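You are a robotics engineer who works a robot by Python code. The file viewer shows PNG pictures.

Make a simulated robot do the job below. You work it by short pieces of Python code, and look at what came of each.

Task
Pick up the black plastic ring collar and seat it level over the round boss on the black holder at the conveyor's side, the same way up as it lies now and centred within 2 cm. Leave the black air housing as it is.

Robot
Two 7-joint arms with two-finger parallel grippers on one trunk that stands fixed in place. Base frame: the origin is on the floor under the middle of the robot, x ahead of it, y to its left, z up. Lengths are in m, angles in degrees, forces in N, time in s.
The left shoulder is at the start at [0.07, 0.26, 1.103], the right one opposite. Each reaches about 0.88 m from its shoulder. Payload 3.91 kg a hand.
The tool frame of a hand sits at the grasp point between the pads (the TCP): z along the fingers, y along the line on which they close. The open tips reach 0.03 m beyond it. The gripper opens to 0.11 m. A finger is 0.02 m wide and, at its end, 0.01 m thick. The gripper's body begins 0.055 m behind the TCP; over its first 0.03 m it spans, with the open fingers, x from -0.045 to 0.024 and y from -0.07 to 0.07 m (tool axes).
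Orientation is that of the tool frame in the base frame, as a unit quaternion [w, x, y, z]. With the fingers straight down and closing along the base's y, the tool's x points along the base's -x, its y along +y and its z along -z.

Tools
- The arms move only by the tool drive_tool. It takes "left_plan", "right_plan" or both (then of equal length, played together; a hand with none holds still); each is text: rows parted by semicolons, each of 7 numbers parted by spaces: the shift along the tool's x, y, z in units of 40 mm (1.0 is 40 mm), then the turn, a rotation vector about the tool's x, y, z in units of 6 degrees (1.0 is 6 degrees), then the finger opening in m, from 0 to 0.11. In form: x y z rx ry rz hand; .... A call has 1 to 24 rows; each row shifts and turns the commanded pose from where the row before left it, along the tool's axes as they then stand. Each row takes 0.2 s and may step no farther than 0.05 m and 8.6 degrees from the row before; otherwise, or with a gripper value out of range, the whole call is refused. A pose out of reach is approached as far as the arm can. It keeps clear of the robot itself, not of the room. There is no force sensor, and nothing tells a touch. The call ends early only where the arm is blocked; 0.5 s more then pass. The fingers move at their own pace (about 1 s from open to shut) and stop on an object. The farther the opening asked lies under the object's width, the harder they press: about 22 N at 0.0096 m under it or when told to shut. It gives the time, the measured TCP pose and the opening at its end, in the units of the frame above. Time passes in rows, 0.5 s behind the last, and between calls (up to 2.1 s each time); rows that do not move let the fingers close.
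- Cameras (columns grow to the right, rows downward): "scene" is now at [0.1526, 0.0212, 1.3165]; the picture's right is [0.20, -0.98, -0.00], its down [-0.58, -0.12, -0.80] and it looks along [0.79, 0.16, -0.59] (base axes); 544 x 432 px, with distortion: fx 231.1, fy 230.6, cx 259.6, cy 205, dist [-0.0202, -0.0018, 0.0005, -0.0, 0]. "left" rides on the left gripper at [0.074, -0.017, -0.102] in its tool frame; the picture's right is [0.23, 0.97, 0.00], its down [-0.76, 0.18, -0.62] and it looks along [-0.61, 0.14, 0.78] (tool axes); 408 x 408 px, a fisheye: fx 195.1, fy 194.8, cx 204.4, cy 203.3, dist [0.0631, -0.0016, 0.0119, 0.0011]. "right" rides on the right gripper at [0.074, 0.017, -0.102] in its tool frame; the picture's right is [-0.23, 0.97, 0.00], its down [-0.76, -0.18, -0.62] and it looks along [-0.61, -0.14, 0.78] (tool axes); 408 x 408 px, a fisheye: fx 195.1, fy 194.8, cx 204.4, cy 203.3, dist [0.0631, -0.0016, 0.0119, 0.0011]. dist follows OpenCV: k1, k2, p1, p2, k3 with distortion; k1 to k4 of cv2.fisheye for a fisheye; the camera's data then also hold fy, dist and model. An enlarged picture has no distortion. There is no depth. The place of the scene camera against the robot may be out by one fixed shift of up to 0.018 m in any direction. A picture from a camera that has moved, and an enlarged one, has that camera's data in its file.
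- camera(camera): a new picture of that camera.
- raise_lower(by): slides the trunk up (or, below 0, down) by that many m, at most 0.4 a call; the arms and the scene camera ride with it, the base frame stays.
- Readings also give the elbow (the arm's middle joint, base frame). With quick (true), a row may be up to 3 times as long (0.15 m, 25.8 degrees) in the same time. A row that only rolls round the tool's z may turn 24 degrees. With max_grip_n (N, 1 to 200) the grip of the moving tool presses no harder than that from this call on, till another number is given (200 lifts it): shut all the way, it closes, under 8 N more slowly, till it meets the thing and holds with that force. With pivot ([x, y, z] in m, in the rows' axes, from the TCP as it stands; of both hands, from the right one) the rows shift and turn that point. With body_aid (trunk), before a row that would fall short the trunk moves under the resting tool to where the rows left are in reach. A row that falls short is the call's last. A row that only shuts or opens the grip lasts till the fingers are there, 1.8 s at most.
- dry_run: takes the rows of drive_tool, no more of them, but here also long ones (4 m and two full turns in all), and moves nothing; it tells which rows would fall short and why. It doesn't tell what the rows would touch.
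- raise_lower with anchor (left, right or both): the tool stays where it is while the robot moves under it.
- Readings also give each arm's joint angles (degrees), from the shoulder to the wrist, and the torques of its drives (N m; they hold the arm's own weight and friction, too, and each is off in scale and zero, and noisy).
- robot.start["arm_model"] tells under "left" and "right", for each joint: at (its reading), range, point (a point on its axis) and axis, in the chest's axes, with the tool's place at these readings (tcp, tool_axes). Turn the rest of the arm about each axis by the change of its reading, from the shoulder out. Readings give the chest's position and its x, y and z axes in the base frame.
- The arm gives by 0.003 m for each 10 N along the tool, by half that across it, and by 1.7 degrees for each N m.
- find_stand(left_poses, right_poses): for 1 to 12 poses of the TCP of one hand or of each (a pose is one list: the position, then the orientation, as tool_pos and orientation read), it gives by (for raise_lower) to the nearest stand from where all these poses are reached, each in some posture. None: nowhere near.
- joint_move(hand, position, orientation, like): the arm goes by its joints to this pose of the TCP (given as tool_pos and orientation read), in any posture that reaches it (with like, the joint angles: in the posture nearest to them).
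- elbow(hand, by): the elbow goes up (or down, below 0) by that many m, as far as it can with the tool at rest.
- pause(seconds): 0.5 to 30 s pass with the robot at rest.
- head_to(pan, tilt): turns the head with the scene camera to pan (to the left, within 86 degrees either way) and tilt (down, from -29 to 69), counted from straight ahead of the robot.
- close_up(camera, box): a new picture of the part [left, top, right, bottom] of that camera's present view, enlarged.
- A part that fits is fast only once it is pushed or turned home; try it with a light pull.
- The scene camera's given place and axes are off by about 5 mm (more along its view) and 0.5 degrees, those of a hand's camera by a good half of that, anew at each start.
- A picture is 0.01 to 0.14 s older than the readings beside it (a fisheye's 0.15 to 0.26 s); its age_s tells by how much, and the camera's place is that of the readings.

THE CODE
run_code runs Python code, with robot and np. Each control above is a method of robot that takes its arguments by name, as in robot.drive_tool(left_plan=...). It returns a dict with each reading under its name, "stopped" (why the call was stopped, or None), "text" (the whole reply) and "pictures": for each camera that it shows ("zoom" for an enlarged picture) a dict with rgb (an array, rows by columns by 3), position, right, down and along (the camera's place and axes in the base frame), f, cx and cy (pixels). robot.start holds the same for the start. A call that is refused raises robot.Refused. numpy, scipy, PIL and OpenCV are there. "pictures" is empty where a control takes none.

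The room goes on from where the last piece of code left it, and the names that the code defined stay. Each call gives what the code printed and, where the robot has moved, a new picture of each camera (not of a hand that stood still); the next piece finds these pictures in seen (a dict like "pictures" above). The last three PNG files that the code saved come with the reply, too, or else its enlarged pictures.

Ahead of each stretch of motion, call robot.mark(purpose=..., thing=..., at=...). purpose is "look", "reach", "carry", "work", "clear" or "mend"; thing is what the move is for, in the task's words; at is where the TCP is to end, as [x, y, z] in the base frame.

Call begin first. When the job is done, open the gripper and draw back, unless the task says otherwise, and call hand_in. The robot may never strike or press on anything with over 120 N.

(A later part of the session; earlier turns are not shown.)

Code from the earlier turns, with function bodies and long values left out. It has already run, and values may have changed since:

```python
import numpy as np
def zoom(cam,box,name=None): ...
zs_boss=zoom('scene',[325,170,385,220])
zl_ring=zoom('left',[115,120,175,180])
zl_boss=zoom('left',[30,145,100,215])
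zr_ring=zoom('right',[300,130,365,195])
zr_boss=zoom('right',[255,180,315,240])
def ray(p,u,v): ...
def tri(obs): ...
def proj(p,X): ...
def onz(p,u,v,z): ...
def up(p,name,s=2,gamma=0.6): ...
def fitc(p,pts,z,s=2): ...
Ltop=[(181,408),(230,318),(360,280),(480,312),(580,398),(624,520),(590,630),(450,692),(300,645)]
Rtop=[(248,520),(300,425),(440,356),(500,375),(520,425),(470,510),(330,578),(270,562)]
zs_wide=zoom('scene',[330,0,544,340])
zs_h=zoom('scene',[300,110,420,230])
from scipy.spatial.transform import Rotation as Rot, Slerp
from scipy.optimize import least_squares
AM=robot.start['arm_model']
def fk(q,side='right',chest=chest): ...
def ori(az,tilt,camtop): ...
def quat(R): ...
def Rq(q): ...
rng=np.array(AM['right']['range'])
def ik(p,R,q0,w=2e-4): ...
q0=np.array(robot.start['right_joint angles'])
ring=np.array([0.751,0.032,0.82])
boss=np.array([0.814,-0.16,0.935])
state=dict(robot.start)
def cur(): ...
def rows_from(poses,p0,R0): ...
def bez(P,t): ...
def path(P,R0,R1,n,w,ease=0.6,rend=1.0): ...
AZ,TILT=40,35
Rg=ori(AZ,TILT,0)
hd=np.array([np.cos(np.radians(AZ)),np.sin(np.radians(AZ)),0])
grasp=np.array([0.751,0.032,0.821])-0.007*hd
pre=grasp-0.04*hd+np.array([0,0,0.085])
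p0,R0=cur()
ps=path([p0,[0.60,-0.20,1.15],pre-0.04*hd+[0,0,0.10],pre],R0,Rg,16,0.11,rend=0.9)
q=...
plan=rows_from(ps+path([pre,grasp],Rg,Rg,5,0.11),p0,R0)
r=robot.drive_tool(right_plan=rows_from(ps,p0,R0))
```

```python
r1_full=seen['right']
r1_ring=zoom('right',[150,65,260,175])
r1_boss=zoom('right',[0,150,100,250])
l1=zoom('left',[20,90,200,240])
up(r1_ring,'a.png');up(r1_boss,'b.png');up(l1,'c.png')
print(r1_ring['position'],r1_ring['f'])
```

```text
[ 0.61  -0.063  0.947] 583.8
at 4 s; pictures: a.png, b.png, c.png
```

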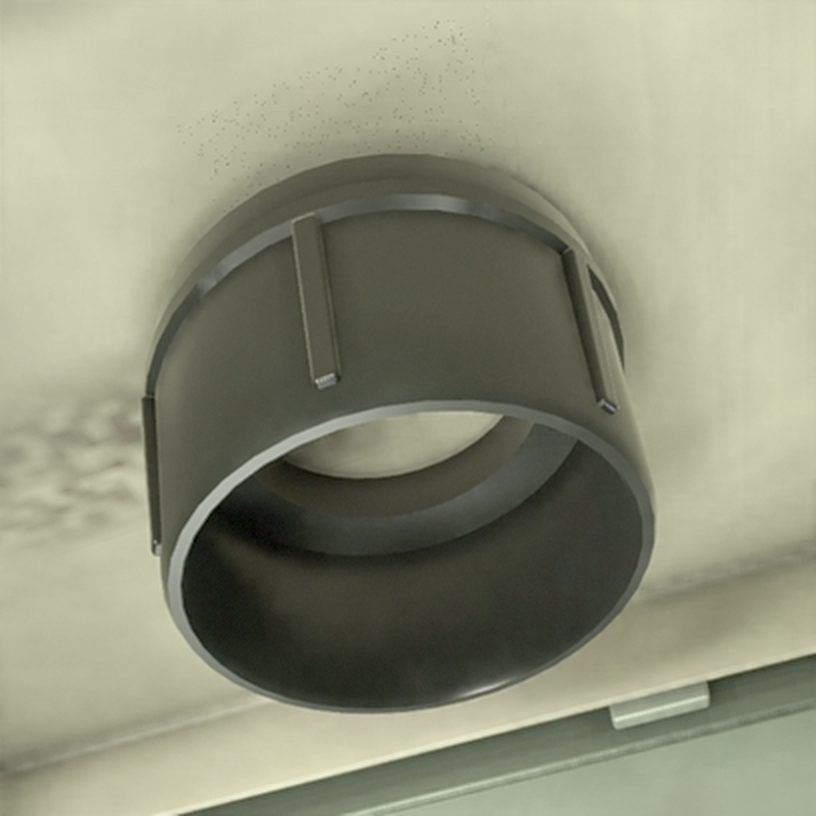

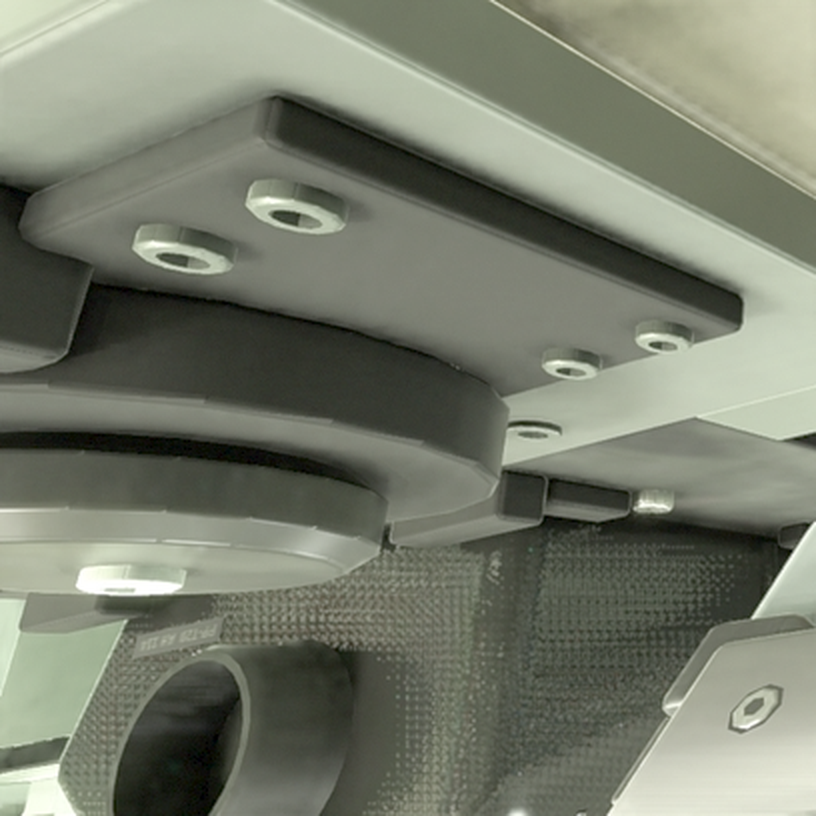

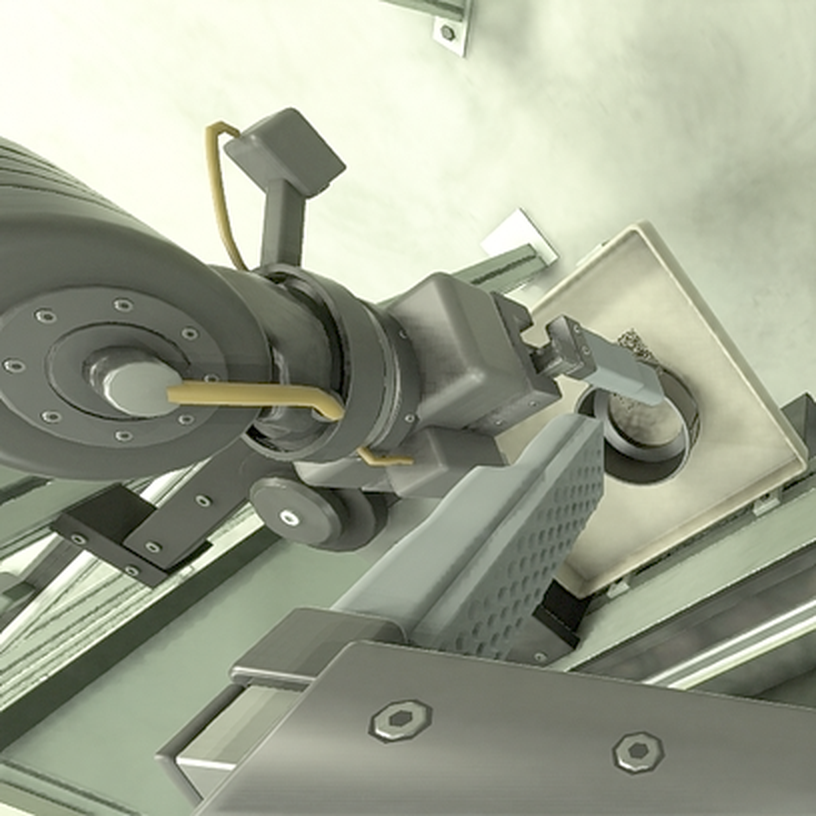

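```python
np.set_printoptions(precision=4)
R1top=[(167,592),(190,520),(270,445),(350,412),(440,400),(520,406),(600,440),(645,490),(654,535),(620,610),(530,675),(440,706),(350,713),(260,694),(195,650)]
for z in (0.824,0.826,0.828,0.83,0.832):
    print(z,fitc(r1_ring,R1top,z)[:2],fitc(zl_ring,Ltop,z)[:2],fitc(zr_ring,Rtop,z)[:2])
for z in (0.778,0.78,0.782,0.784):
    print('bore',z,fitc(r1_ring,[(285,460),(320,475),(360,479),(410,472),(460,451),(503,417)],z)[:2],'foot',fitc(r1_ring,[(200,240),(260,190),(330,161),(400,154),(470,162),(530,187),(580,232)],z)[:2])
h=lambda u,v:((u+.5)/2-.5,(v+.5)/2-.5)
for nm,a,b,c in [('s1',(293,216),(254,105),(211,353)),('s2',(180,260),(232,124),(251,334)),('s3',(663,343),(332,171),(110,289)),('s4',(571,369),(308,189),(149,270)),('boss',(130,590),(179,230),(315,181))]:
    print(nm,tri([(r1_boss,*h(*a)),(zl_boss,*b)]))
print(tri([(r1_boss,*h(130,590)),(zr_boss,198,199)]))
for nm,a,b,c in [('rib225',(326,383),(243,299),(296,404)),('rib165',(608,406),(479,291),(441,341))]:
    print(nm,tri([(r1_ring,*h(*a)),(zl_ring,*h(*b))]),tri([(r1_ring,*h(*a)),(zr_ring,*h(*c))]))
```

```text
0.824 (array([0.7504, 0.0351]), np.float64(0.0817)) (array([0.7541, 0.0322]), np.float64(0.0847)) (array([0.7507, 0.0332]), np.float64(0.0817))
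0.826 (array([0.7481, 0.0335]), np.float64(0.0803)) (array([0.753 , 0.0327]), np.float64(0.0843)) (array([0.7494, 0.0318]), np.float64(0.0813))
0.828 (array([0.7458, 0.0318]), np.float64(0.079)) (array([0.752 , 0.0332]), np.float64(0.0839)) (array([0.748 , 0.0304]), np.float64(0.081))
0.83 (array([0.7435, 0.0302]), np.float64(0.0777)) (array([0.751 , 0.0337]), np.float64(0.0835)) (array([0.7467, 0.029 ]), np.float64(0.0807))
0.832 (array([0.7413, 0.0286]), np.float64(0.0764)) (array([0.75  , 0.0342]), np.float64(0.0831)) (array([0.7454, 0.0276]), np.float64(0.0803))
bore 0.778 (array([0.7491, 0.0347]), np.float64(0.0566)) foot (array([0.7512, 0.036 ]), np.float64(0.0837))
bore 0.78 (array([0.7474, 0.0335]), np.float64(0.056)) foot (array([0.7495, 0.0348]), np.float64(0.0827))
bore 0.782 (array([0.7458, 0.0323]), np.float64(0.0553)) foot (array([0.7478, 0.0337]), np.float64(0.0817))
bore 0.784 (array([0.7441, 0.0312]), np.float64(0.0546)) foot (array([0.7462, 0.0325]), np.float64(0.0807))
s1 (array([ 0.7497, -0.1234,  0.8756]), [array([-0.0001, -0.0026,  0.0018]), array([ 0.0001,  0.0026, -0.0018])])
s2 (array([ 0.7646, -0.1383,  0.8756]), [array([-0.0004, -0.0025,  0.0016]), array([ 0.0004,  0.0025, -0.0016])])
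s3 (array([ 0.7815, -0.0897,  0.8759]), [array([ 0.0004, -0.0023,  0.0017]), array([-0.0004,  0.0023, -0.0017])])
s4 (array([ 0.7975, -0.1053,  0.8756]), [array([ 0.0002, -0.0028,  0.002 ]), array([-0.0002,  0.0028, -0.002 ])])
boss (array([ 0.8205, -0.1604,  0.9075]), [array([-0.0009, -0.0027,  0.0017]), array([ 0.0009,  0.0027, -0.0017])])
(array([ 0.8159, -0.1568,  0.9056]), [array([-0.0007, -0.0012, -0.0011]), array([0.0007, 0.0012, 0.0011])])
rib225 (array([0.7201, 0.0031, 0.8224]), [array([ 0.0016, -0.0008,  0.0009]), array([-0.0016,  0.0008, -0.0009])]) (array([0.7232, 0.0063, 0.8153]), [array([-0.0002, -0.0006, -0.0005]), array([0.0002, 0.0006, 0.0005])])
rib165 (array([0.7096, 0.0446, 0.8209]), [array([ 0.0014, -0.0005,  0.0007]), array([-0.0014,  0.0005, -0.0007])]) (array([0.7034, 0.0392, 0.8267]), [array([ 0.0002, -0.0003, -0.0001]), array([-0.0002,  0.0003,  0.0001])])
at 4 s; pictures: none, as the robot has not moved
```

```python
grasp=np.array([0.751,0.0345,0.820])-0.007*hd
robot.mark(purpose='reach',thing='black plastic ring collar',at=grasp.tolist())
p0,R0=cur()
ps=path([p0,grasp],R0,Rg,6,0.11)+[(grasp,Rg,0.068)]
r=robot.drive_tool(right_plan=rows_from(ps,p0,R0));state.update(r);print(r['text'])
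print(cur()[0]-grasp,np.degrees(Rot.from_matrix(cur()[1]@Rg.T).as_rotvec()))
```

```text
time: 6.1
left_tool_pos: [0.6145, 0.1512, 1.1364]
left_orientation: [0.0, 0.0, 1.0, 0.0]
left_width: 0.1099
left_joint angles: [132.1, -7.1, -146.2, 47.5, -83.4, 69.7, 125.6]
left_joint torques: [17.6, 1.23, 0.17, -6.03, -0.02, 0.03, 0.29]
left_elbow: [0.3639, 0.196, 1.3352]
right_tool_pos: [0.7467, 0.0293, 0.8202]
right_orientation: [0.283, -0.326, 0.896, 0.103]
right_width: 0.0841
right_joint angles: [94.5, -4.9, -126.6, 49.2, -29.6, 11.7, 120.6]
right_joint torques: [24.32, 0.96, 3.57, -2.68, 0.82, -0.29, 0.13]
right_elbow: [0.4453, -0.2024, 1.1136]
right joints allow a turn about the tool's z of: [180.0, -310.0]
trunk travel left (down, up): [-0.613, 0.327]
chest position: [-0.0005, -0.0016, 1.1023]
chest axes: [[1.0, 0.0, -0.0001], [0.0, 1.0, 0.0], [0.0001, 0.0, 1.0]]
head pan, tilt: [11.7, 36.5]
[ 0.0011 -0.0007  0.0002] [ 0.0402 -0.0426 -0.0122]
at 6 s; pictures: scene, right
```

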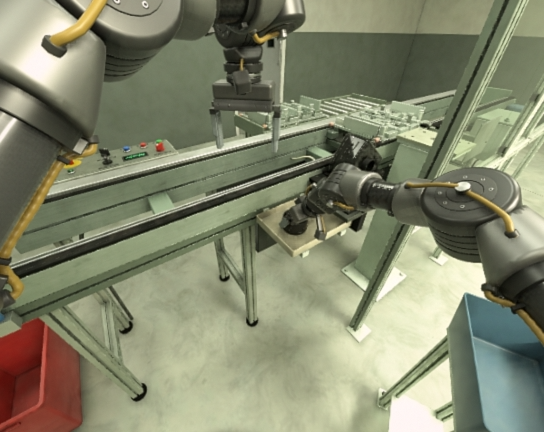

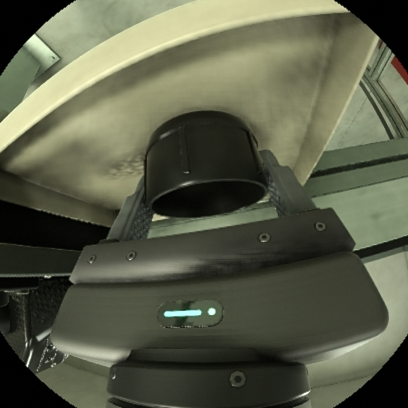

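```python
r2_ring=zoom('right',[125,90,290,255])
l2=zoom('left',[100,110,190,200])
pg,Rgm=cur()
up(r2_ring,'a.png');up(l2,'b.png')
```

```text
at 6 s; pictures: a.png, b.png
```

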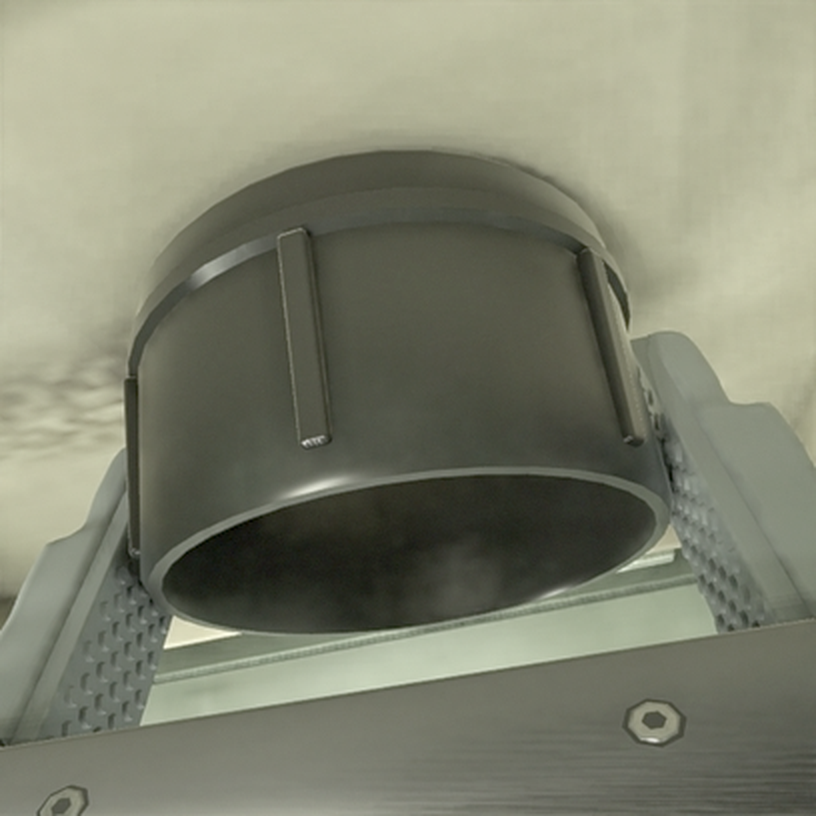

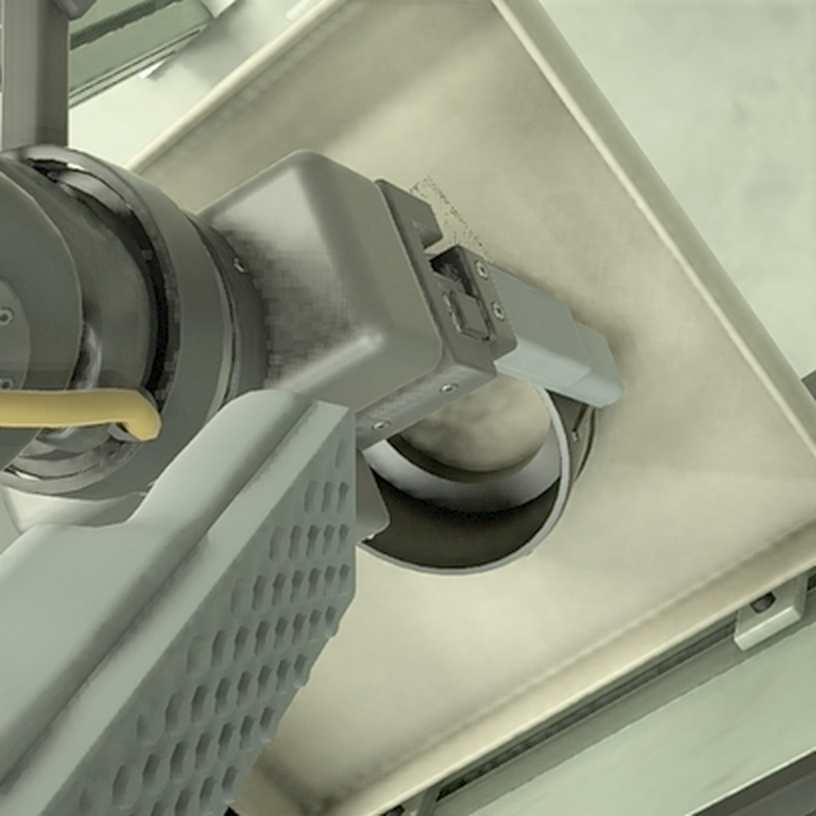

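```python
R2top=[(149,585),(165,555),(230,517),(320,485),(420,470),(510,466),(600,474),(650,491),(669,515),(655,545),(600,577),(500,610),(400,630),(300,635),(220,629),(170,612)]
for z in (0.822,0.823,0.824,0.825,0.826):
    print(z,fitc(r2_ring,R2top,z))
for z in (0.776,0.778,0.78):
    print('foot',z,fitc(r2_ring,[(160,255),(220,200),(300,163),(400,150),(480,157),(550,183),(595,225)],z)[:2])
print(fitc(l2,[(360,545),(400,565),(460,574),(520,558),(560,510),(570,450),(550,395)],0.828))
AZ2=25
Rb=ori(AZ2,TILT,0);hd2=np.array([np.cos(np.radians(AZ2)),np.sin(np.radians(AZ2)),0])
bossc=np.array([0.8175,-0.159,0.889])
ringb_tool=Rgm.T@(np.array([0.751,0.0345,0.778])-pg)
print(ringb_tool)
hover=bossc+[0,0,0.038]-Rb@ringb_tool
print(hover)
p0,R0=cur()
ps=path([p0,p0+[-0.003,0.003,0.12],p0+[0,0,0.19],hover+[-0.02,0.06,0.04],hover],R0,Rb,16,0.068)
q=np.array(state['right_joint angles'])
for p,R,w in ps:
    q,e=ik(p,R,q);pts=fk(q)[2];rb=p+R@ringb_tool;print(rb,'u',round(.7071*(rb[0]-rb[1]),3),q.round(0),round(e,3),pts[4],pts[5])
print(robot.dry_run(right_plan=rows_from(ps+path([hover,hover-[0,0,0.04]],Rb,Rb,3,0.068),p0,R0))['text'])
```

```text
0.822 (array([0.7582, 0.039 ]), np.float64(0.0856), array([ 0.0002,  0.    , -0.0003,  0.0005, -0.0003, -0.0007, -0.0005,  0.    ,  0.0006,  0.0011, -0.    , -0.0012,  0.0003, -0.0004,  0.0004,
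        0.0002]))
0.823 (array([0.7554, 0.0372]), np.float64(0.0836), array([ 0.0002,  0.    , -0.0003,  0.0005, -0.0003, -0.0007, -0.0005,  0.    ,  0.0006,  0.0011, -0.    , -0.0012,  0.0003, -0.0004,  0.0004,
        0.0002]))
0.824 (array([0.7526, 0.0354]), np.float64(0.0815), array([ 0.0002,  0.    , -0.0003,  0.0005, -0.0003, -0.0006, -0.0005,  0.    ,  0.0005,  0.001 , -0.    , -0.0011,  0.0003, -0.0004,  0.0004,
        0.0002]))
0.825 (array([0.7498, 0.0336]), np.float64(0.0794), array([ 0.0002,  0.    , -0.0003,  0.0005, -0.0003, -0.0006, -0.0005,  0.    ,  0.0005,  0.001 , -0.    , -0.0011,  0.0003, -0.0004,  0.0004,
        0.0002]))
0.826 (array([0.747 , 0.0318]), np.float64(0.0773), array([ 0.0002,  0.    , -0.0003,  0.0005, -0.0003, -0.0006, -0.0005,  0.    ,  0.0005,  0.001 , -0.    , -0.0011,  0.0003, -0.0004,  0.0003,
        0.0002]))
foot 0.776 (array([0.7547, 0.037 ]), np.float64(0.0836))
foot 0.778 (array([0.7521, 0.0354]), np.float64(0.0817))
foot 0.78 (array([0.7496, 0.0337]), np.float64(0.0797))
(array([0.7519, 0.0325]), np.float64(0.0834), array([-0.0001,  0.0001,  0.    ,  0.0002, -0.0004,  0.0002,  0.    ]))
[0.0188 0.0012 0.0384]
[ 0.812  -0.1629  0.9692]
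[0.7507 0.0348 0.7929] u 0.506 [  96.   -5. -126.   50.  -31.   12.  121.] 0.0 [ 0.6149 -0.0616  1.0481] [ 0.6621 -0.0399  0.9906]
[0.7505 0.0349 0.8126] u 0.506 [  98.   -4. -125.   52.  -32.   12.  123.] 0.0 [ 0.6134 -0.0601  1.0676] [ 0.6611 -0.0387  1.0103]
[0.7505 0.0343 0.8353] u 0.506 [ 100.   -4. -124.   53.  -34.   12.  124.] 0.0 [ 0.6116 -0.0588  1.0899] [ 0.6601 -0.0381  1.033 ]
[0.7512 0.0321 0.8592] u 0.508 [ 103.   -4. -124.   54.  -36.   13.  125.] 0.0 [ 0.6099 -0.0585  1.1131] [ 0.6596 -0.0387  1.0569]
[0.7529 0.0273 0.8826] u 0.513 [ 105.   -3. -123.   54.  -37.   14.  126.] 0.0 [ 0.6088 -0.0602  1.1356] [ 0.66   -0.0418  1.0803]
[0.7558 0.019  0.9039] u 0.521 [ 107.   -3. -123.   54.  -39.   15.  127.] 0.0 [ 0.6089 -0.0651  1.1559] [ 0.6616 -0.0483  1.1016]
[0.7603 0.0064 0.9219] u 0.533 [ 109.   -2. -123.   54.  -40.   17.  127.] 0.0 [ 0.6104 -0.0738  1.173 ] [ 0.6647 -0.0589  1.1196]
[ 0.7663 -0.0104  0.9358] u 0.549 [ 110.   -1. -123.   54.  -41.   18.  127.] 0.0 [ 0.6136 -0.0866  1.1859] [ 0.6694 -0.0737  1.1336]
[ 0.7735 -0.0311  0.9452] u 0.569 [ 111.    1. -123.   53.  -41.   19.  126.] 0.0 [ 0.6183 -0.1029  1.1945] [ 0.6753 -0.0922  1.1429]
[ 0.7816 -0.0542  0.95  ] u 0.591 [ 111.    3. -124.   52.  -41.   20.  125.] 0.0 [ 0.6242 -0.1217  1.1986] [ 0.6822 -0.1133  1.1478]
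[ 0.79   -0.0783  0.9508] u 0.614 [ 111.    4. -125.   51.  -41.   21.  124.] 0.0 [ 0.6306 -0.1414  1.1989] [ 0.6894 -0.1354  1.1486]
[ 0.7979 -0.1014  0.9484] u 0.636 [ 110.    6. -126.   50.  -40.   22.  123.] 0.0 [ 0.6369 -0.1604  1.1959] [ 0.6963 -0.1566  1.1461]
[ 0.8049 -0.1219  0.9436] u 0.655 [ 109.    7. -126.   49.  -40.   23.  122.] 0.0 [ 0.6427 -0.1772  1.1908] [ 0.7024 -0.1754  1.1414]
[ 0.8106 -0.1386  0.9377] u 0.671 [ 109.    8. -127.   47.  -39.   23.  121.] 0.0 [ 0.6474 -0.1907  1.1847] [ 0.7073 -0.1906  1.1355]
[ 0.8148 -0.1509  0.9318] u 0.683 [ 108.    8. -128.   46.  -39.   24.  121.] 0.0 [ 0.6509 -0.2007  1.1787] [ 0.7109 -0.2018  1.1296]
[ 0.8175 -0.159   0.927 ] u 0.69 [ 107.    9. -128.   45.  -38.   24.  120.] 0.0 [ 0.6531 -0.2072  1.1738] [ 0.7132 -0.209   1.1248]
every row is in reach
at 6 s; pictures: scene
```

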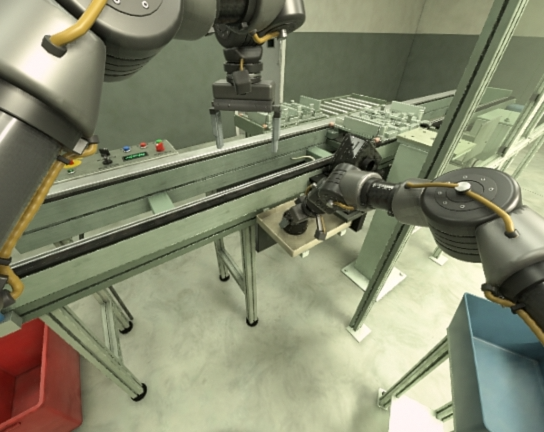

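```python
robot.mark(purpose='carry',thing='black plastic ring collar',at=hover.tolist())
r=robot.drive_tool(right_plan=rows_from(ps,p0,R0));state.update(r);print(r['text'])
print(cur()[0]-hover,np.degrees(Rot.from_matrix(cur()[1]@Rb.T).as_rotvec()))
```

```text
time: 9.7
left_tool_pos: [0.6148, 0.1508, 1.1363]
left_orientation: [0.0, 0.0, 1.0, 0.0]
left_width: 0.1099
left_joint angles: [132.0, -7.0, -145.8, 47.6, -83.6, 69.3, 125.6]
left_joint torques: [17.46, 1.22, -0.15, -5.84, -0.01, 0.09, 0.2]
left_elbow: [0.3651, 0.1978, 1.336]
right_tool_pos: [0.8114, -0.1622, 0.9716]
right_orientation: [0.296, -0.209, 0.93, 0.065]
right_width: 0.0841
right_joint angles: [106.9, 8.9, -125.1, 45.2, -40.6, 22.5, 118.0]
right_joint torques: [25.64, 1.12, 3.51, -2.91, 1.06, -0.21, 0.09]
right_elbow: [0.4386, -0.2955, 1.1984]
right joints allow a turn about the tool's z of: [330.0, -310.0]
trunk travel left (down, up): [-0.613, 0.327]
chest position: [-0.0003, -0.0001, 1.1038]
chest axes: [[1.0, 0.0, -0.0004], [0.0, 1.0, 0.0003], [0.0004, -0.0003, 1.0]]
head pan, tilt: [11.7, 36.5]
[-0.0006  0.0007  0.0024] [-0.0302 -0.3169  0.2803]
at 10 s; pictures: scene, right
```

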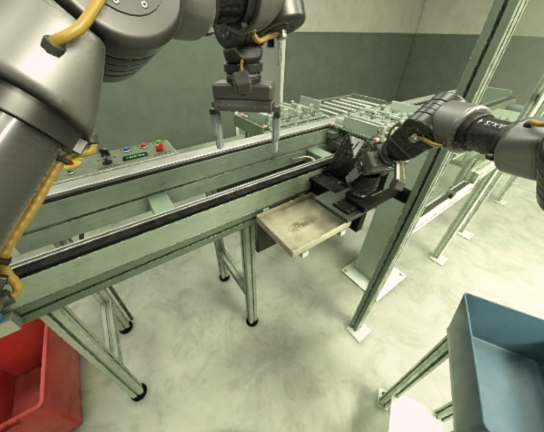

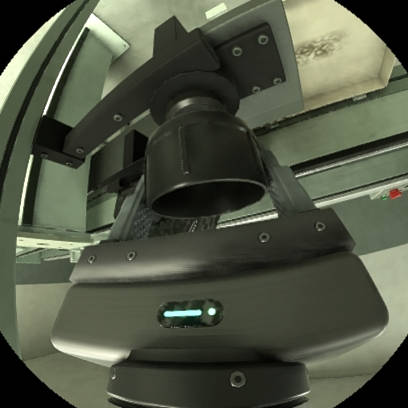

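```python
r3_ring=zoom('right',[125,90,290,255])
r3_boss=zoom('right',[135,15,295,175])
l3=zoom('left',[20,145,100,225])
s3=zoom('scene',[325,155,395,220])
up(r3_boss,'a.png');up(l3,'b.png');up(s3,'c.png')
print(np.abs(r3_ring['rgb'].astype(int)-r2_ring['rgb']).mean())
```

```text
42.0347542611816
at 10 s; pictures: a.png, b.png, c.png
```

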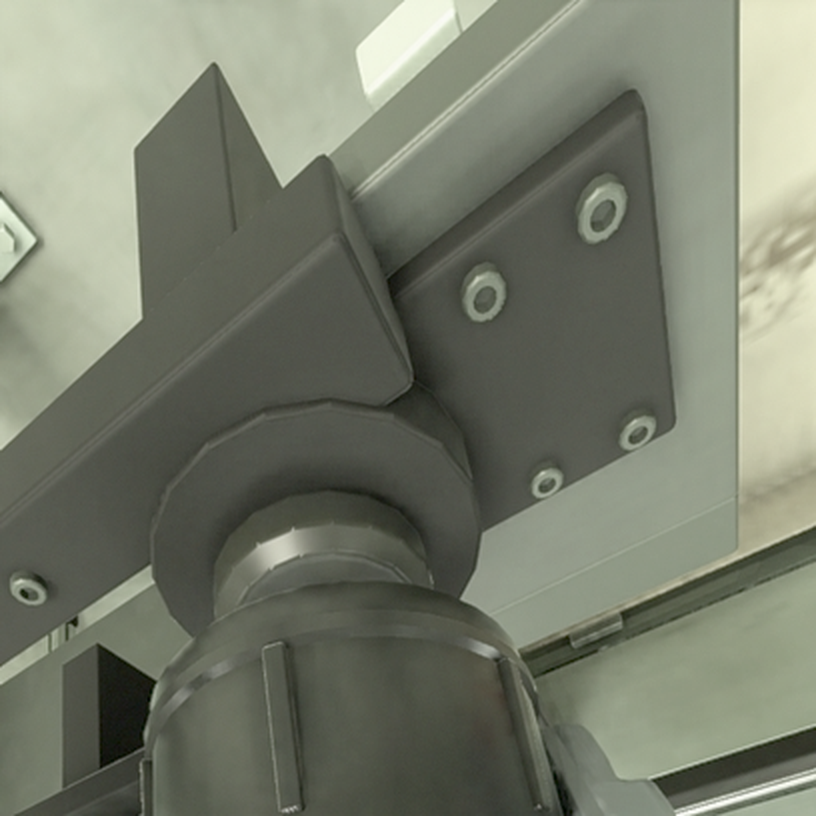

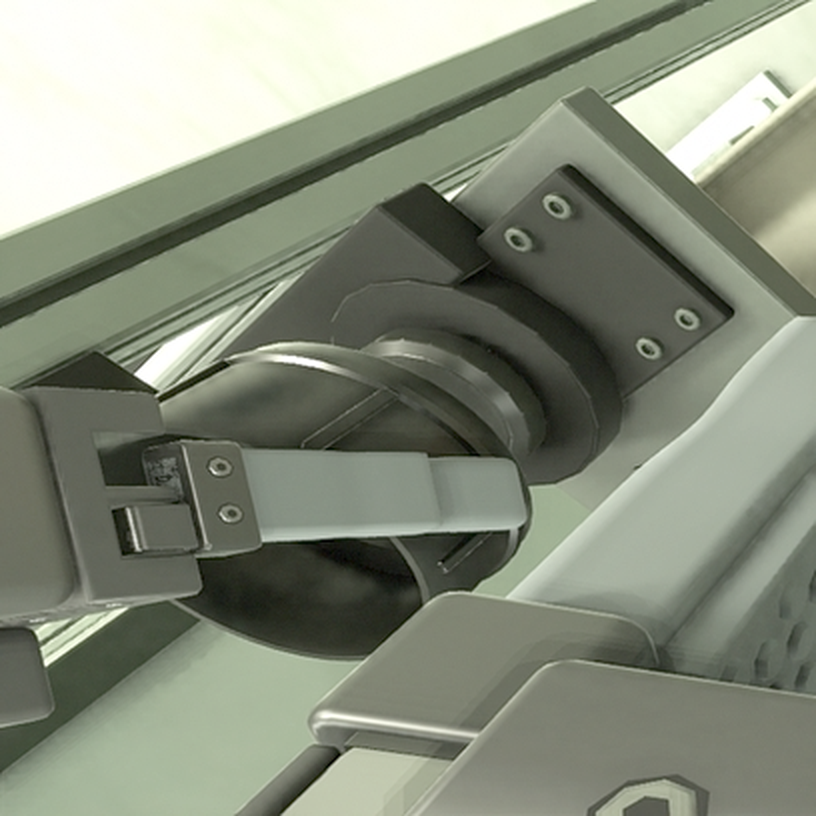

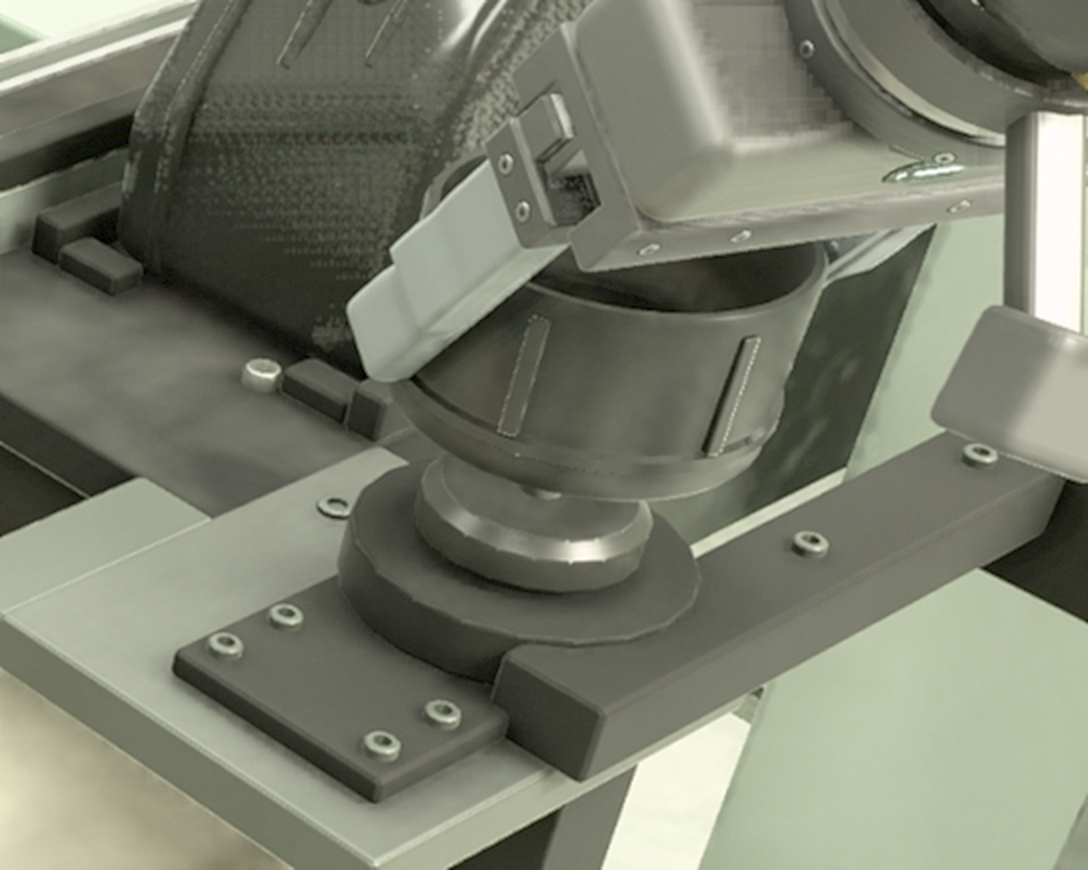

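```python
for nm,a,b in [('s1',(293,216),(603,213)),('s2',(180,260),(484,297)),('s3',(663,343),(638,434)),('s4',(571,369),(546,484))]:
    print(nm,tri([(r1_boss,*h(*a)),(r3_boss,*h(*b))]))
print('arm screw',tri([(zr_boss,43,219),(r3_boss,*h(28,591))]))
disc=[(190,634),(158,585),(151,535),(170,480),(208,441),(263,413),(325,402),(385,408),(440,443),(470,485),(481,535),(473,578)]
for z in (0.884,0.886,0.888,0.890,0.892):
    print('disc',z,fitc(r3_boss,disc,z)[:2])
for z in (0.898,0.900,0.902,0.904,0.906):
    print('boss',z,fitc(r3_boss,[(218,592),(232,565),(258,542),(292,528),(328,521),(365,525),(398,538),(420,558),(432,583)],z)[:2])
ph,Rh=cur()
for D,c in ((0.0815,[0.7526,0.0354,0.778]),(0.0836,[0.755,0.037,0.776])):
    print('ring foot now',D,ph+Rh@Rgm.T@(np.array(c)-pg))
for z in (0.927,0.929,0.931):
    print('foot',z,fitc(r3_boss,[(190,641),(230,611),(290,589),(350,582),(410,586),(460,600),(500,627)],z)[:2])
print('scene disc',fitc(s3,[(352,530),(375,575),(440,620),(520,643),(610,644),(680,615),(699,580),(690,548),(372,482)],0.900)[:2])
for z in (0.938,0.940,0.942):print('scene foot',z,fitc(s3,[(410,420),(450,455),(520,482),(600,499),(670,499),(725,483),(752,460)],z)[:2])
up(r3_ring,'a.png')
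```

```text
s1 (array([ 0.7513, -0.1214,  0.8731]), [array([-0., -0., -0.]), array([0., 0., 0.])])
s2 (array([ 0.7663, -0.1367,  0.8732]), [array([-0.0001, -0.0001, -0.0001]), array([0.0001, 0.0001, 0.0001])])
s3 (array([ 0.785 , -0.0879,  0.8725]), [array([-0., -0., -0.]), array([0., 0., 0.])])
s4 (array([ 0.8003, -0.1032,  0.8723]), [array([-0.0001, -0.0001, -0.0001]), array([0.0001, 0.0001, 0.0001])])
arm screw (array([ 0.8256, -0.2258,  0.8919]), [array([0.0011, 0.0004, 0.0011]), array([-0.0011, -0.0004, -0.0011])])
disc 0.884 (array([ 0.8219, -0.158 ]), np.float64(0.0811))
disc 0.886 (array([ 0.82  , -0.1586]), np.float64(0.0799))
disc 0.888 (array([ 0.818 , -0.1592]), np.float64(0.0786))
disc 0.89 (array([ 0.8161, -0.1599]), np.float64(0.0773))
disc 0.892 (array([ 0.8141, -0.1605]), np.float64(0.0761))
boss 0.898 (array([ 0.8217, -0.1584]), np.float64(0.0529))
boss 0.9 (array([ 0.8195, -0.1591]), np.float64(0.052))
boss 0.902 (array([ 0.8173, -0.1598]), np.float64(0.051))
boss 0.904 (array([ 0.8151, -0.1605]), np.float64(0.0501))
boss 0.906 (array([ 0.813 , -0.1612]), np.float64(0.0492))
ring foot now 0.0815 [ 0.8189 -0.1578  0.9294]
ring foot now 0.0836 [ 0.8216 -0.1569  0.9274]
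foot 0.927 (array([ 0.8225, -0.1587]), np.float64(0.0828))
foot 0.929 (array([ 0.8196, -0.1596]), np.float64(0.0808))
foot 0.931 (array([ 0.8166, -0.1606]), np.float64(0.0789))
scene disc (array([ 0.8172, -0.1654]), np.float64(0.0803))
scene foot 0.938 (array([ 0.822 , -0.1679]), np.float64(0.0812))
scene foot 0.94 (array([ 0.8185, -0.1669]), np.float64(0.0808))
scene foot 0.942 (array([ 0.815 , -0.1659]), np.float64(0.0803))
at 10 s; pictures: a.png
```

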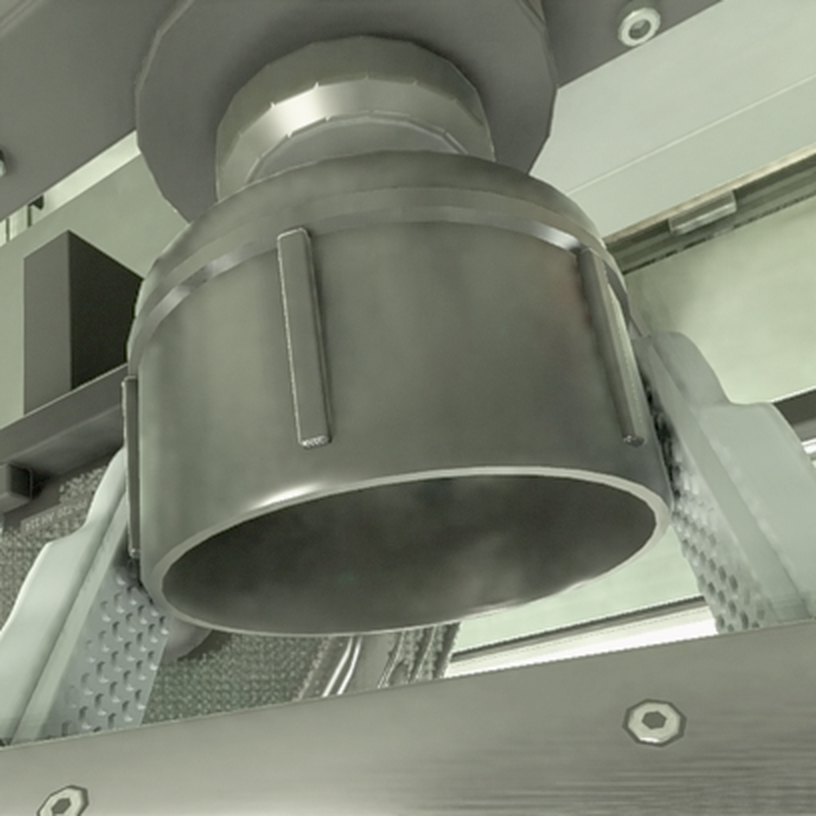

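```python
p0,R0=cur()
seat=p0+np.array([-0.0005,-0.0003,-0.0425])
robot.mark(purpose='carry',thing='black plastic ring collar',at=seat.tolist())
ps=[(p0+(seat-p0)*s,Slerp([0,1],Rot.from_matrix([R0,Rb]))(min(1,2*s)).as_matrix(),0.068) for s in (0.15,0.38,0.6,0.78,0.91,1.0)]
r=robot.drive_tool(right_plan=rows_from(ps,p0,R0));state.update(r);print(r['text'])
print(cur()[0]-seat,np.degrees(Rot.from_matrix(cur()[1]@Rb.T).as_rotvec()))
r4_ring=zoom('right',[125,90,290,255])
l4=zoom('left',[20,145,100,225])
s4=zoom('scene',[325,155,395,220])
up(r4_ring,'a.png');up(l4,'b.png');up(s4,'c.png')
```

```text
time: 11.4
left_tool_pos: [0.6152, 0.1495, 1.1352]
left_orientation: [0.0, 0.0, 1.0, 0.0]
left_width: 0.1099
left_joint angles: [132.0, -7.0, -145.8, 47.6, -83.6, 69.4, 125.6]
left_joint torques: [17.61, 1.25, 0.21, -6.21, -0.02, 0.01, 0.24]
left_elbow: [0.3651, 0.1978, 1.336]
right_tool_pos: [0.81, -0.1613, 0.9296]
right_orientation: [0.294, -0.204, 0.931, 0.064]
right_width: 0.084
right_joint angles: [103.1, 9.7, -123.9, 46.2, -39.2, 18.6, 117.7]
right_joint torques: [24.57, 1.06, 2.99, -2.73, 0.63, -0.13, 0.08]
right_elbow: [0.4425, -0.299, 1.1736]
right joints allow a turn about the tool's z of: [330.0, -310.0]
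trunk travel left (down, up): [-0.613, 0.327]
chest position: [0.0, 0.0003, 1.1025]
chest axes: [[1.0, 0.0002, 0.0002], [-0.0002, 1.0, -0.0004], [-0.0002, 0.0004, 1.0]]
head pan, tilt: [11.7, 36.5]
[-0.0009  0.0012  0.0005] [-0.0235 -0.0564 -0.2956]
at 11 s; pictures: scene, right, a.png, b.png, c.png
```

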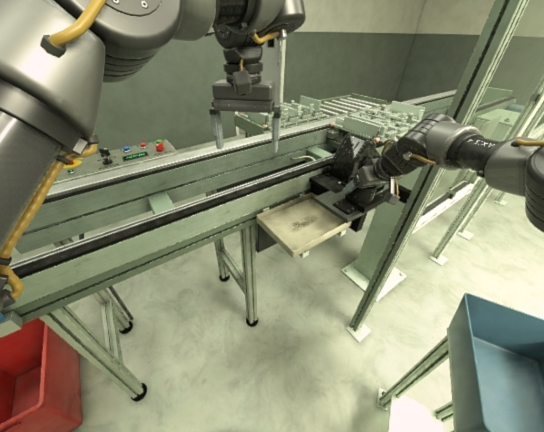

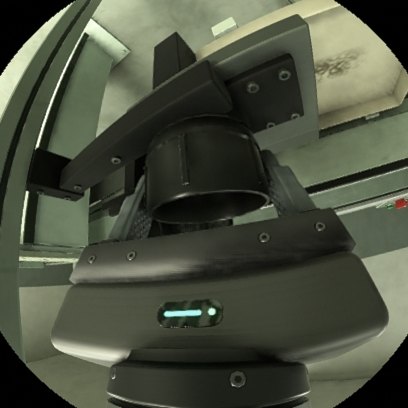

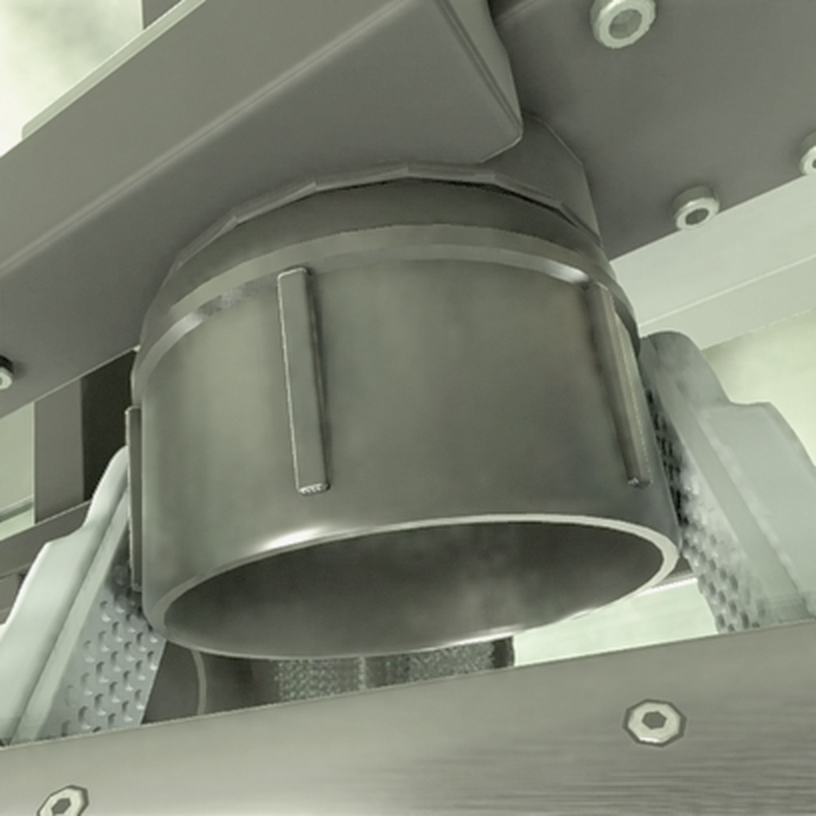

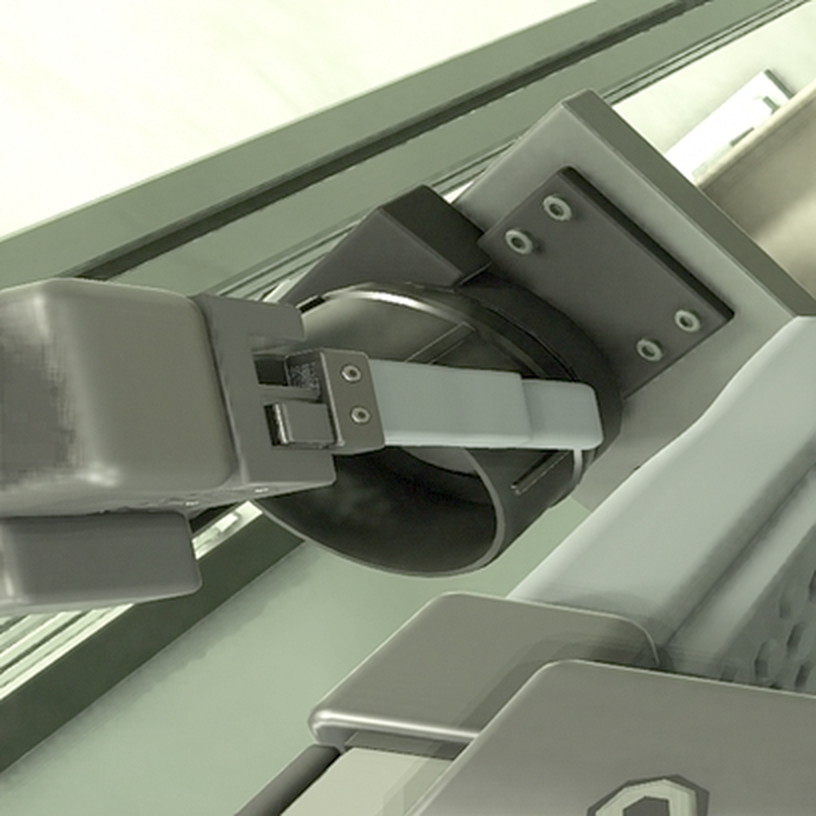

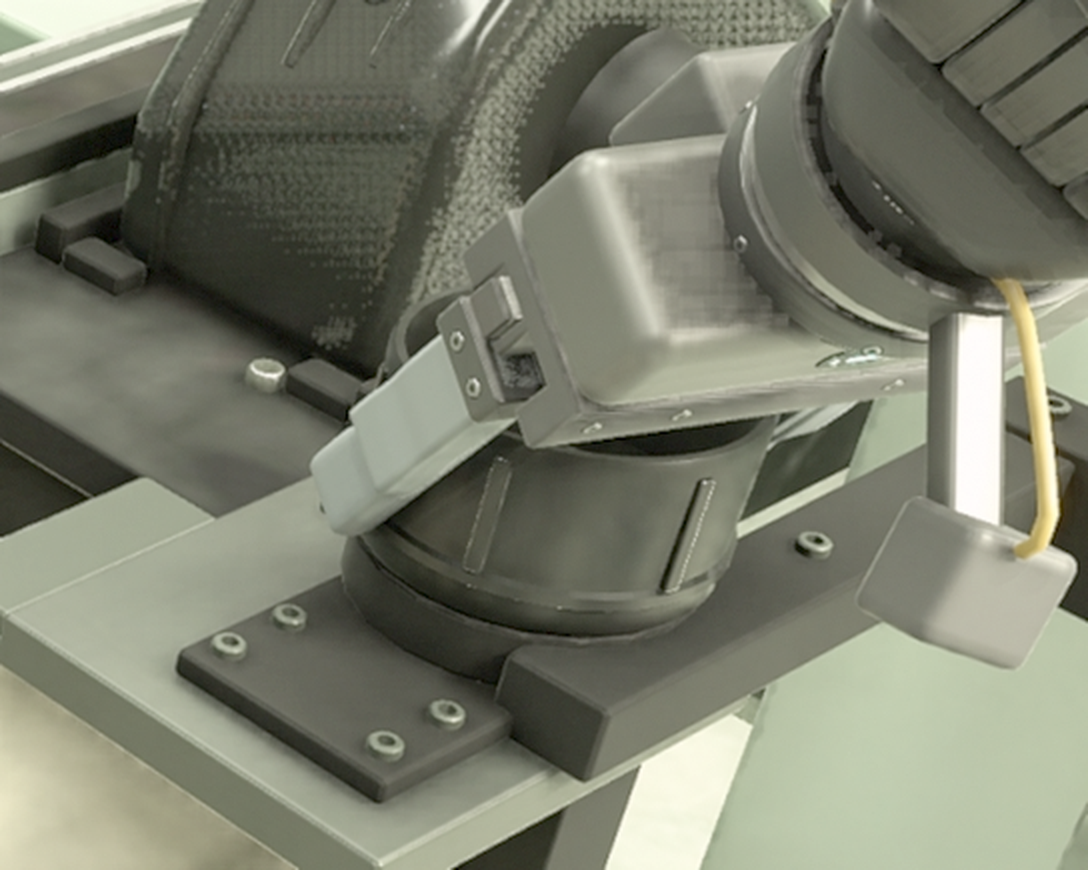

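```python
def fit3(obs,D,c0):
    def f(x):
        n=np.array([x[3],x[4],1]);n/=np.linalg.norm(n);out=[]
        for p,pts in obs:
            for u,v in pts:
                o,d=ray(p,*h(u,v));X=o+d*((x[:3]-o)@n)/(d@n);out.append(np.linalg.norm(X-x[:3])-D/2)
        return np.array(out)*1000
    s=least_squares(f,[*c0,0,0]);return s.x[:3],np.degrees(s.x[3:]),np.abs(s.fun).max()
R4top=[(152,615),(170,588),(230,558),(320,532),(420,517),(510,514),(600,519),(655,534),(678,557),(660,582),(600,607),(500,637),(400,653),(300,659),(220,655),(170,640)]
print('in hand on tray',fit3([(r2_ring,R2top)],0.083,[0.753,0.036,0.824]))
print('now',fit3([(r4_ring,R4top)],0.083,[0.82,-0.158,0.935]))
r4_gap=zoom('right',[160,105,250,150])
up(r4_gap,'a.png',2,0.55)
s4g=zoom('scene',[343,183,377,205]);up(s4g,'b.png')
```

```text
in hand on tray (array([0.7538, 0.0361, 0.8236]), array([0.2859, 0.1668]), np.float64(0.8602007028743891))
now (array([ 0.8192, -0.1592,  0.9383]), array([ 0.9796, -0.3   ]), np.float64(1.2750709918964294))
at 11 s; pictures: a.png, b.png
```

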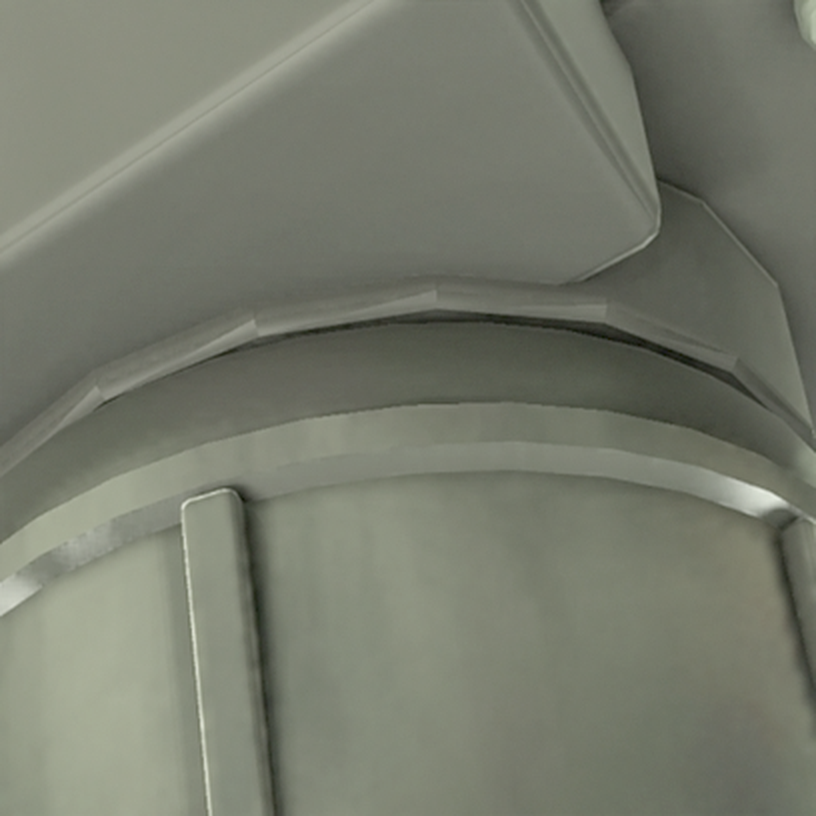

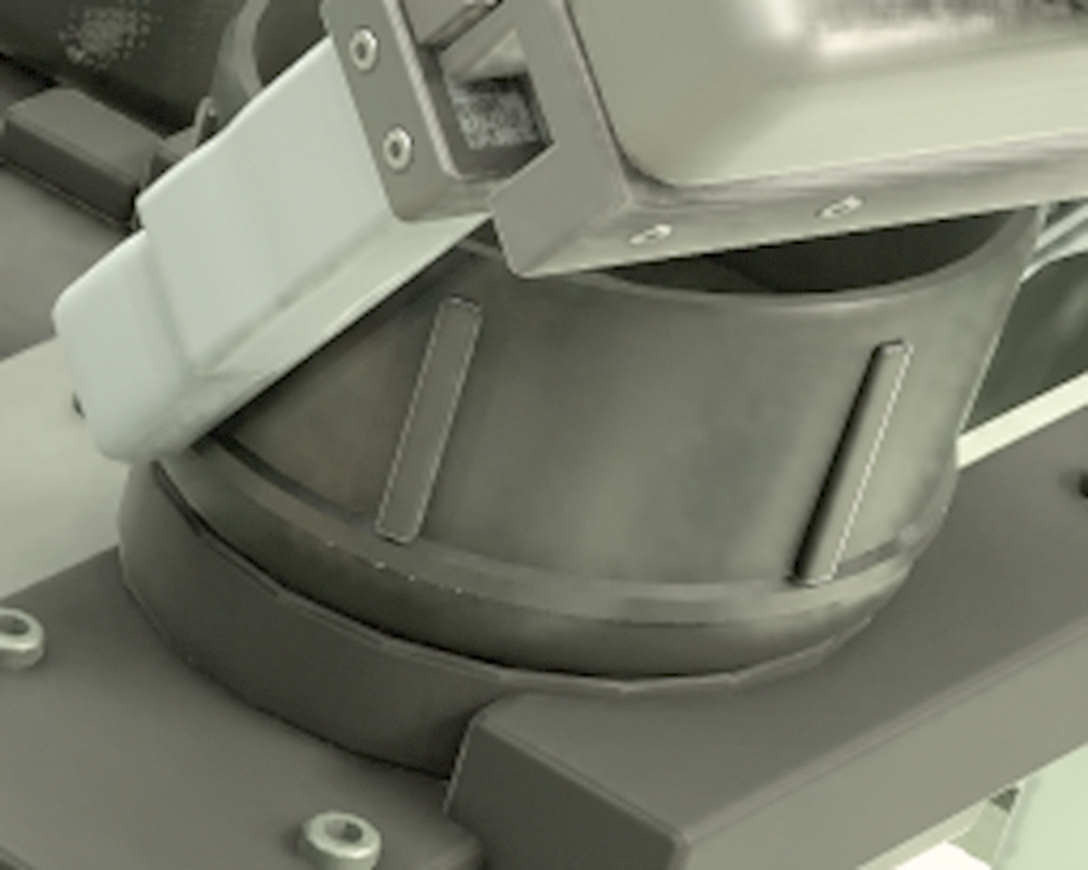

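```python
p0,R0=cur()
away=p0-0.09*hd2+np.array([0,0,0.12])
robot.mark(purpose='clear',thing='black plastic ring collar',at=away.tolist())
ps=[(p0,R0,0.11)]+path([p0,p0-0.025*hd2+[0,0,0.06],away],R0,R0,7,0.11)
r=robot.drive_tool(right_plan=rows_from(ps,p0,R0));state.update(r);print(r['text'])
r5=zoom('right',[140,50,260,170])
l5=zoom('left',[20,145,100,225])
s5=zoom('scene',[300,110,420,230])
up(r5,'a.png');up(l5,'b.png');up(s5,'c.png')
```

```text
time: 14.0
left_tool_pos: [0.6142, 0.1496, 1.1381]
left_orientation: [0.0, 0.0, 1.0, 0.0]
left_width: 0.1099
left_joint angles: [132.1, -7.0, -146.0, 47.6, -83.5, 69.6, 125.5]
left_joint torques: [18.0, 1.44, 0.28, -5.71, 0.01, -0.08, 0.22]
left_elbow: [0.3647, 0.1961, 1.3348]
right_tool_pos: [0.731, -0.2011, 1.0479]
right_orientation: [0.292, -0.205, 0.932, 0.064]
right_width: 0.1099
right_joint angles: [120.8, 23.4, -120.5, 74.2, -48.2, 14.8, 124.4]
right_joint torques: [21.65, -1.18, 4.73, -2.77, 0.83, -0.11, 0.05]
right_elbow: [0.3856, -0.3859, 1.2721]
right joints allow a turn about the tool's z of: [60.0, -310.0]
trunk travel left (down, up): [-0.613, 0.327]
chest position: [-0.0, 0.0008, 1.1035]
chest axes: [[1.0, 0.0, -0.0003], [0.0, 1.0, 0.0003], [0.0003, -0.0003, 1.0]]
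head pan, tilt: [11.7, 36.5]
at 14 s; pictures: scene, right, a.png, b.png, c.png
```

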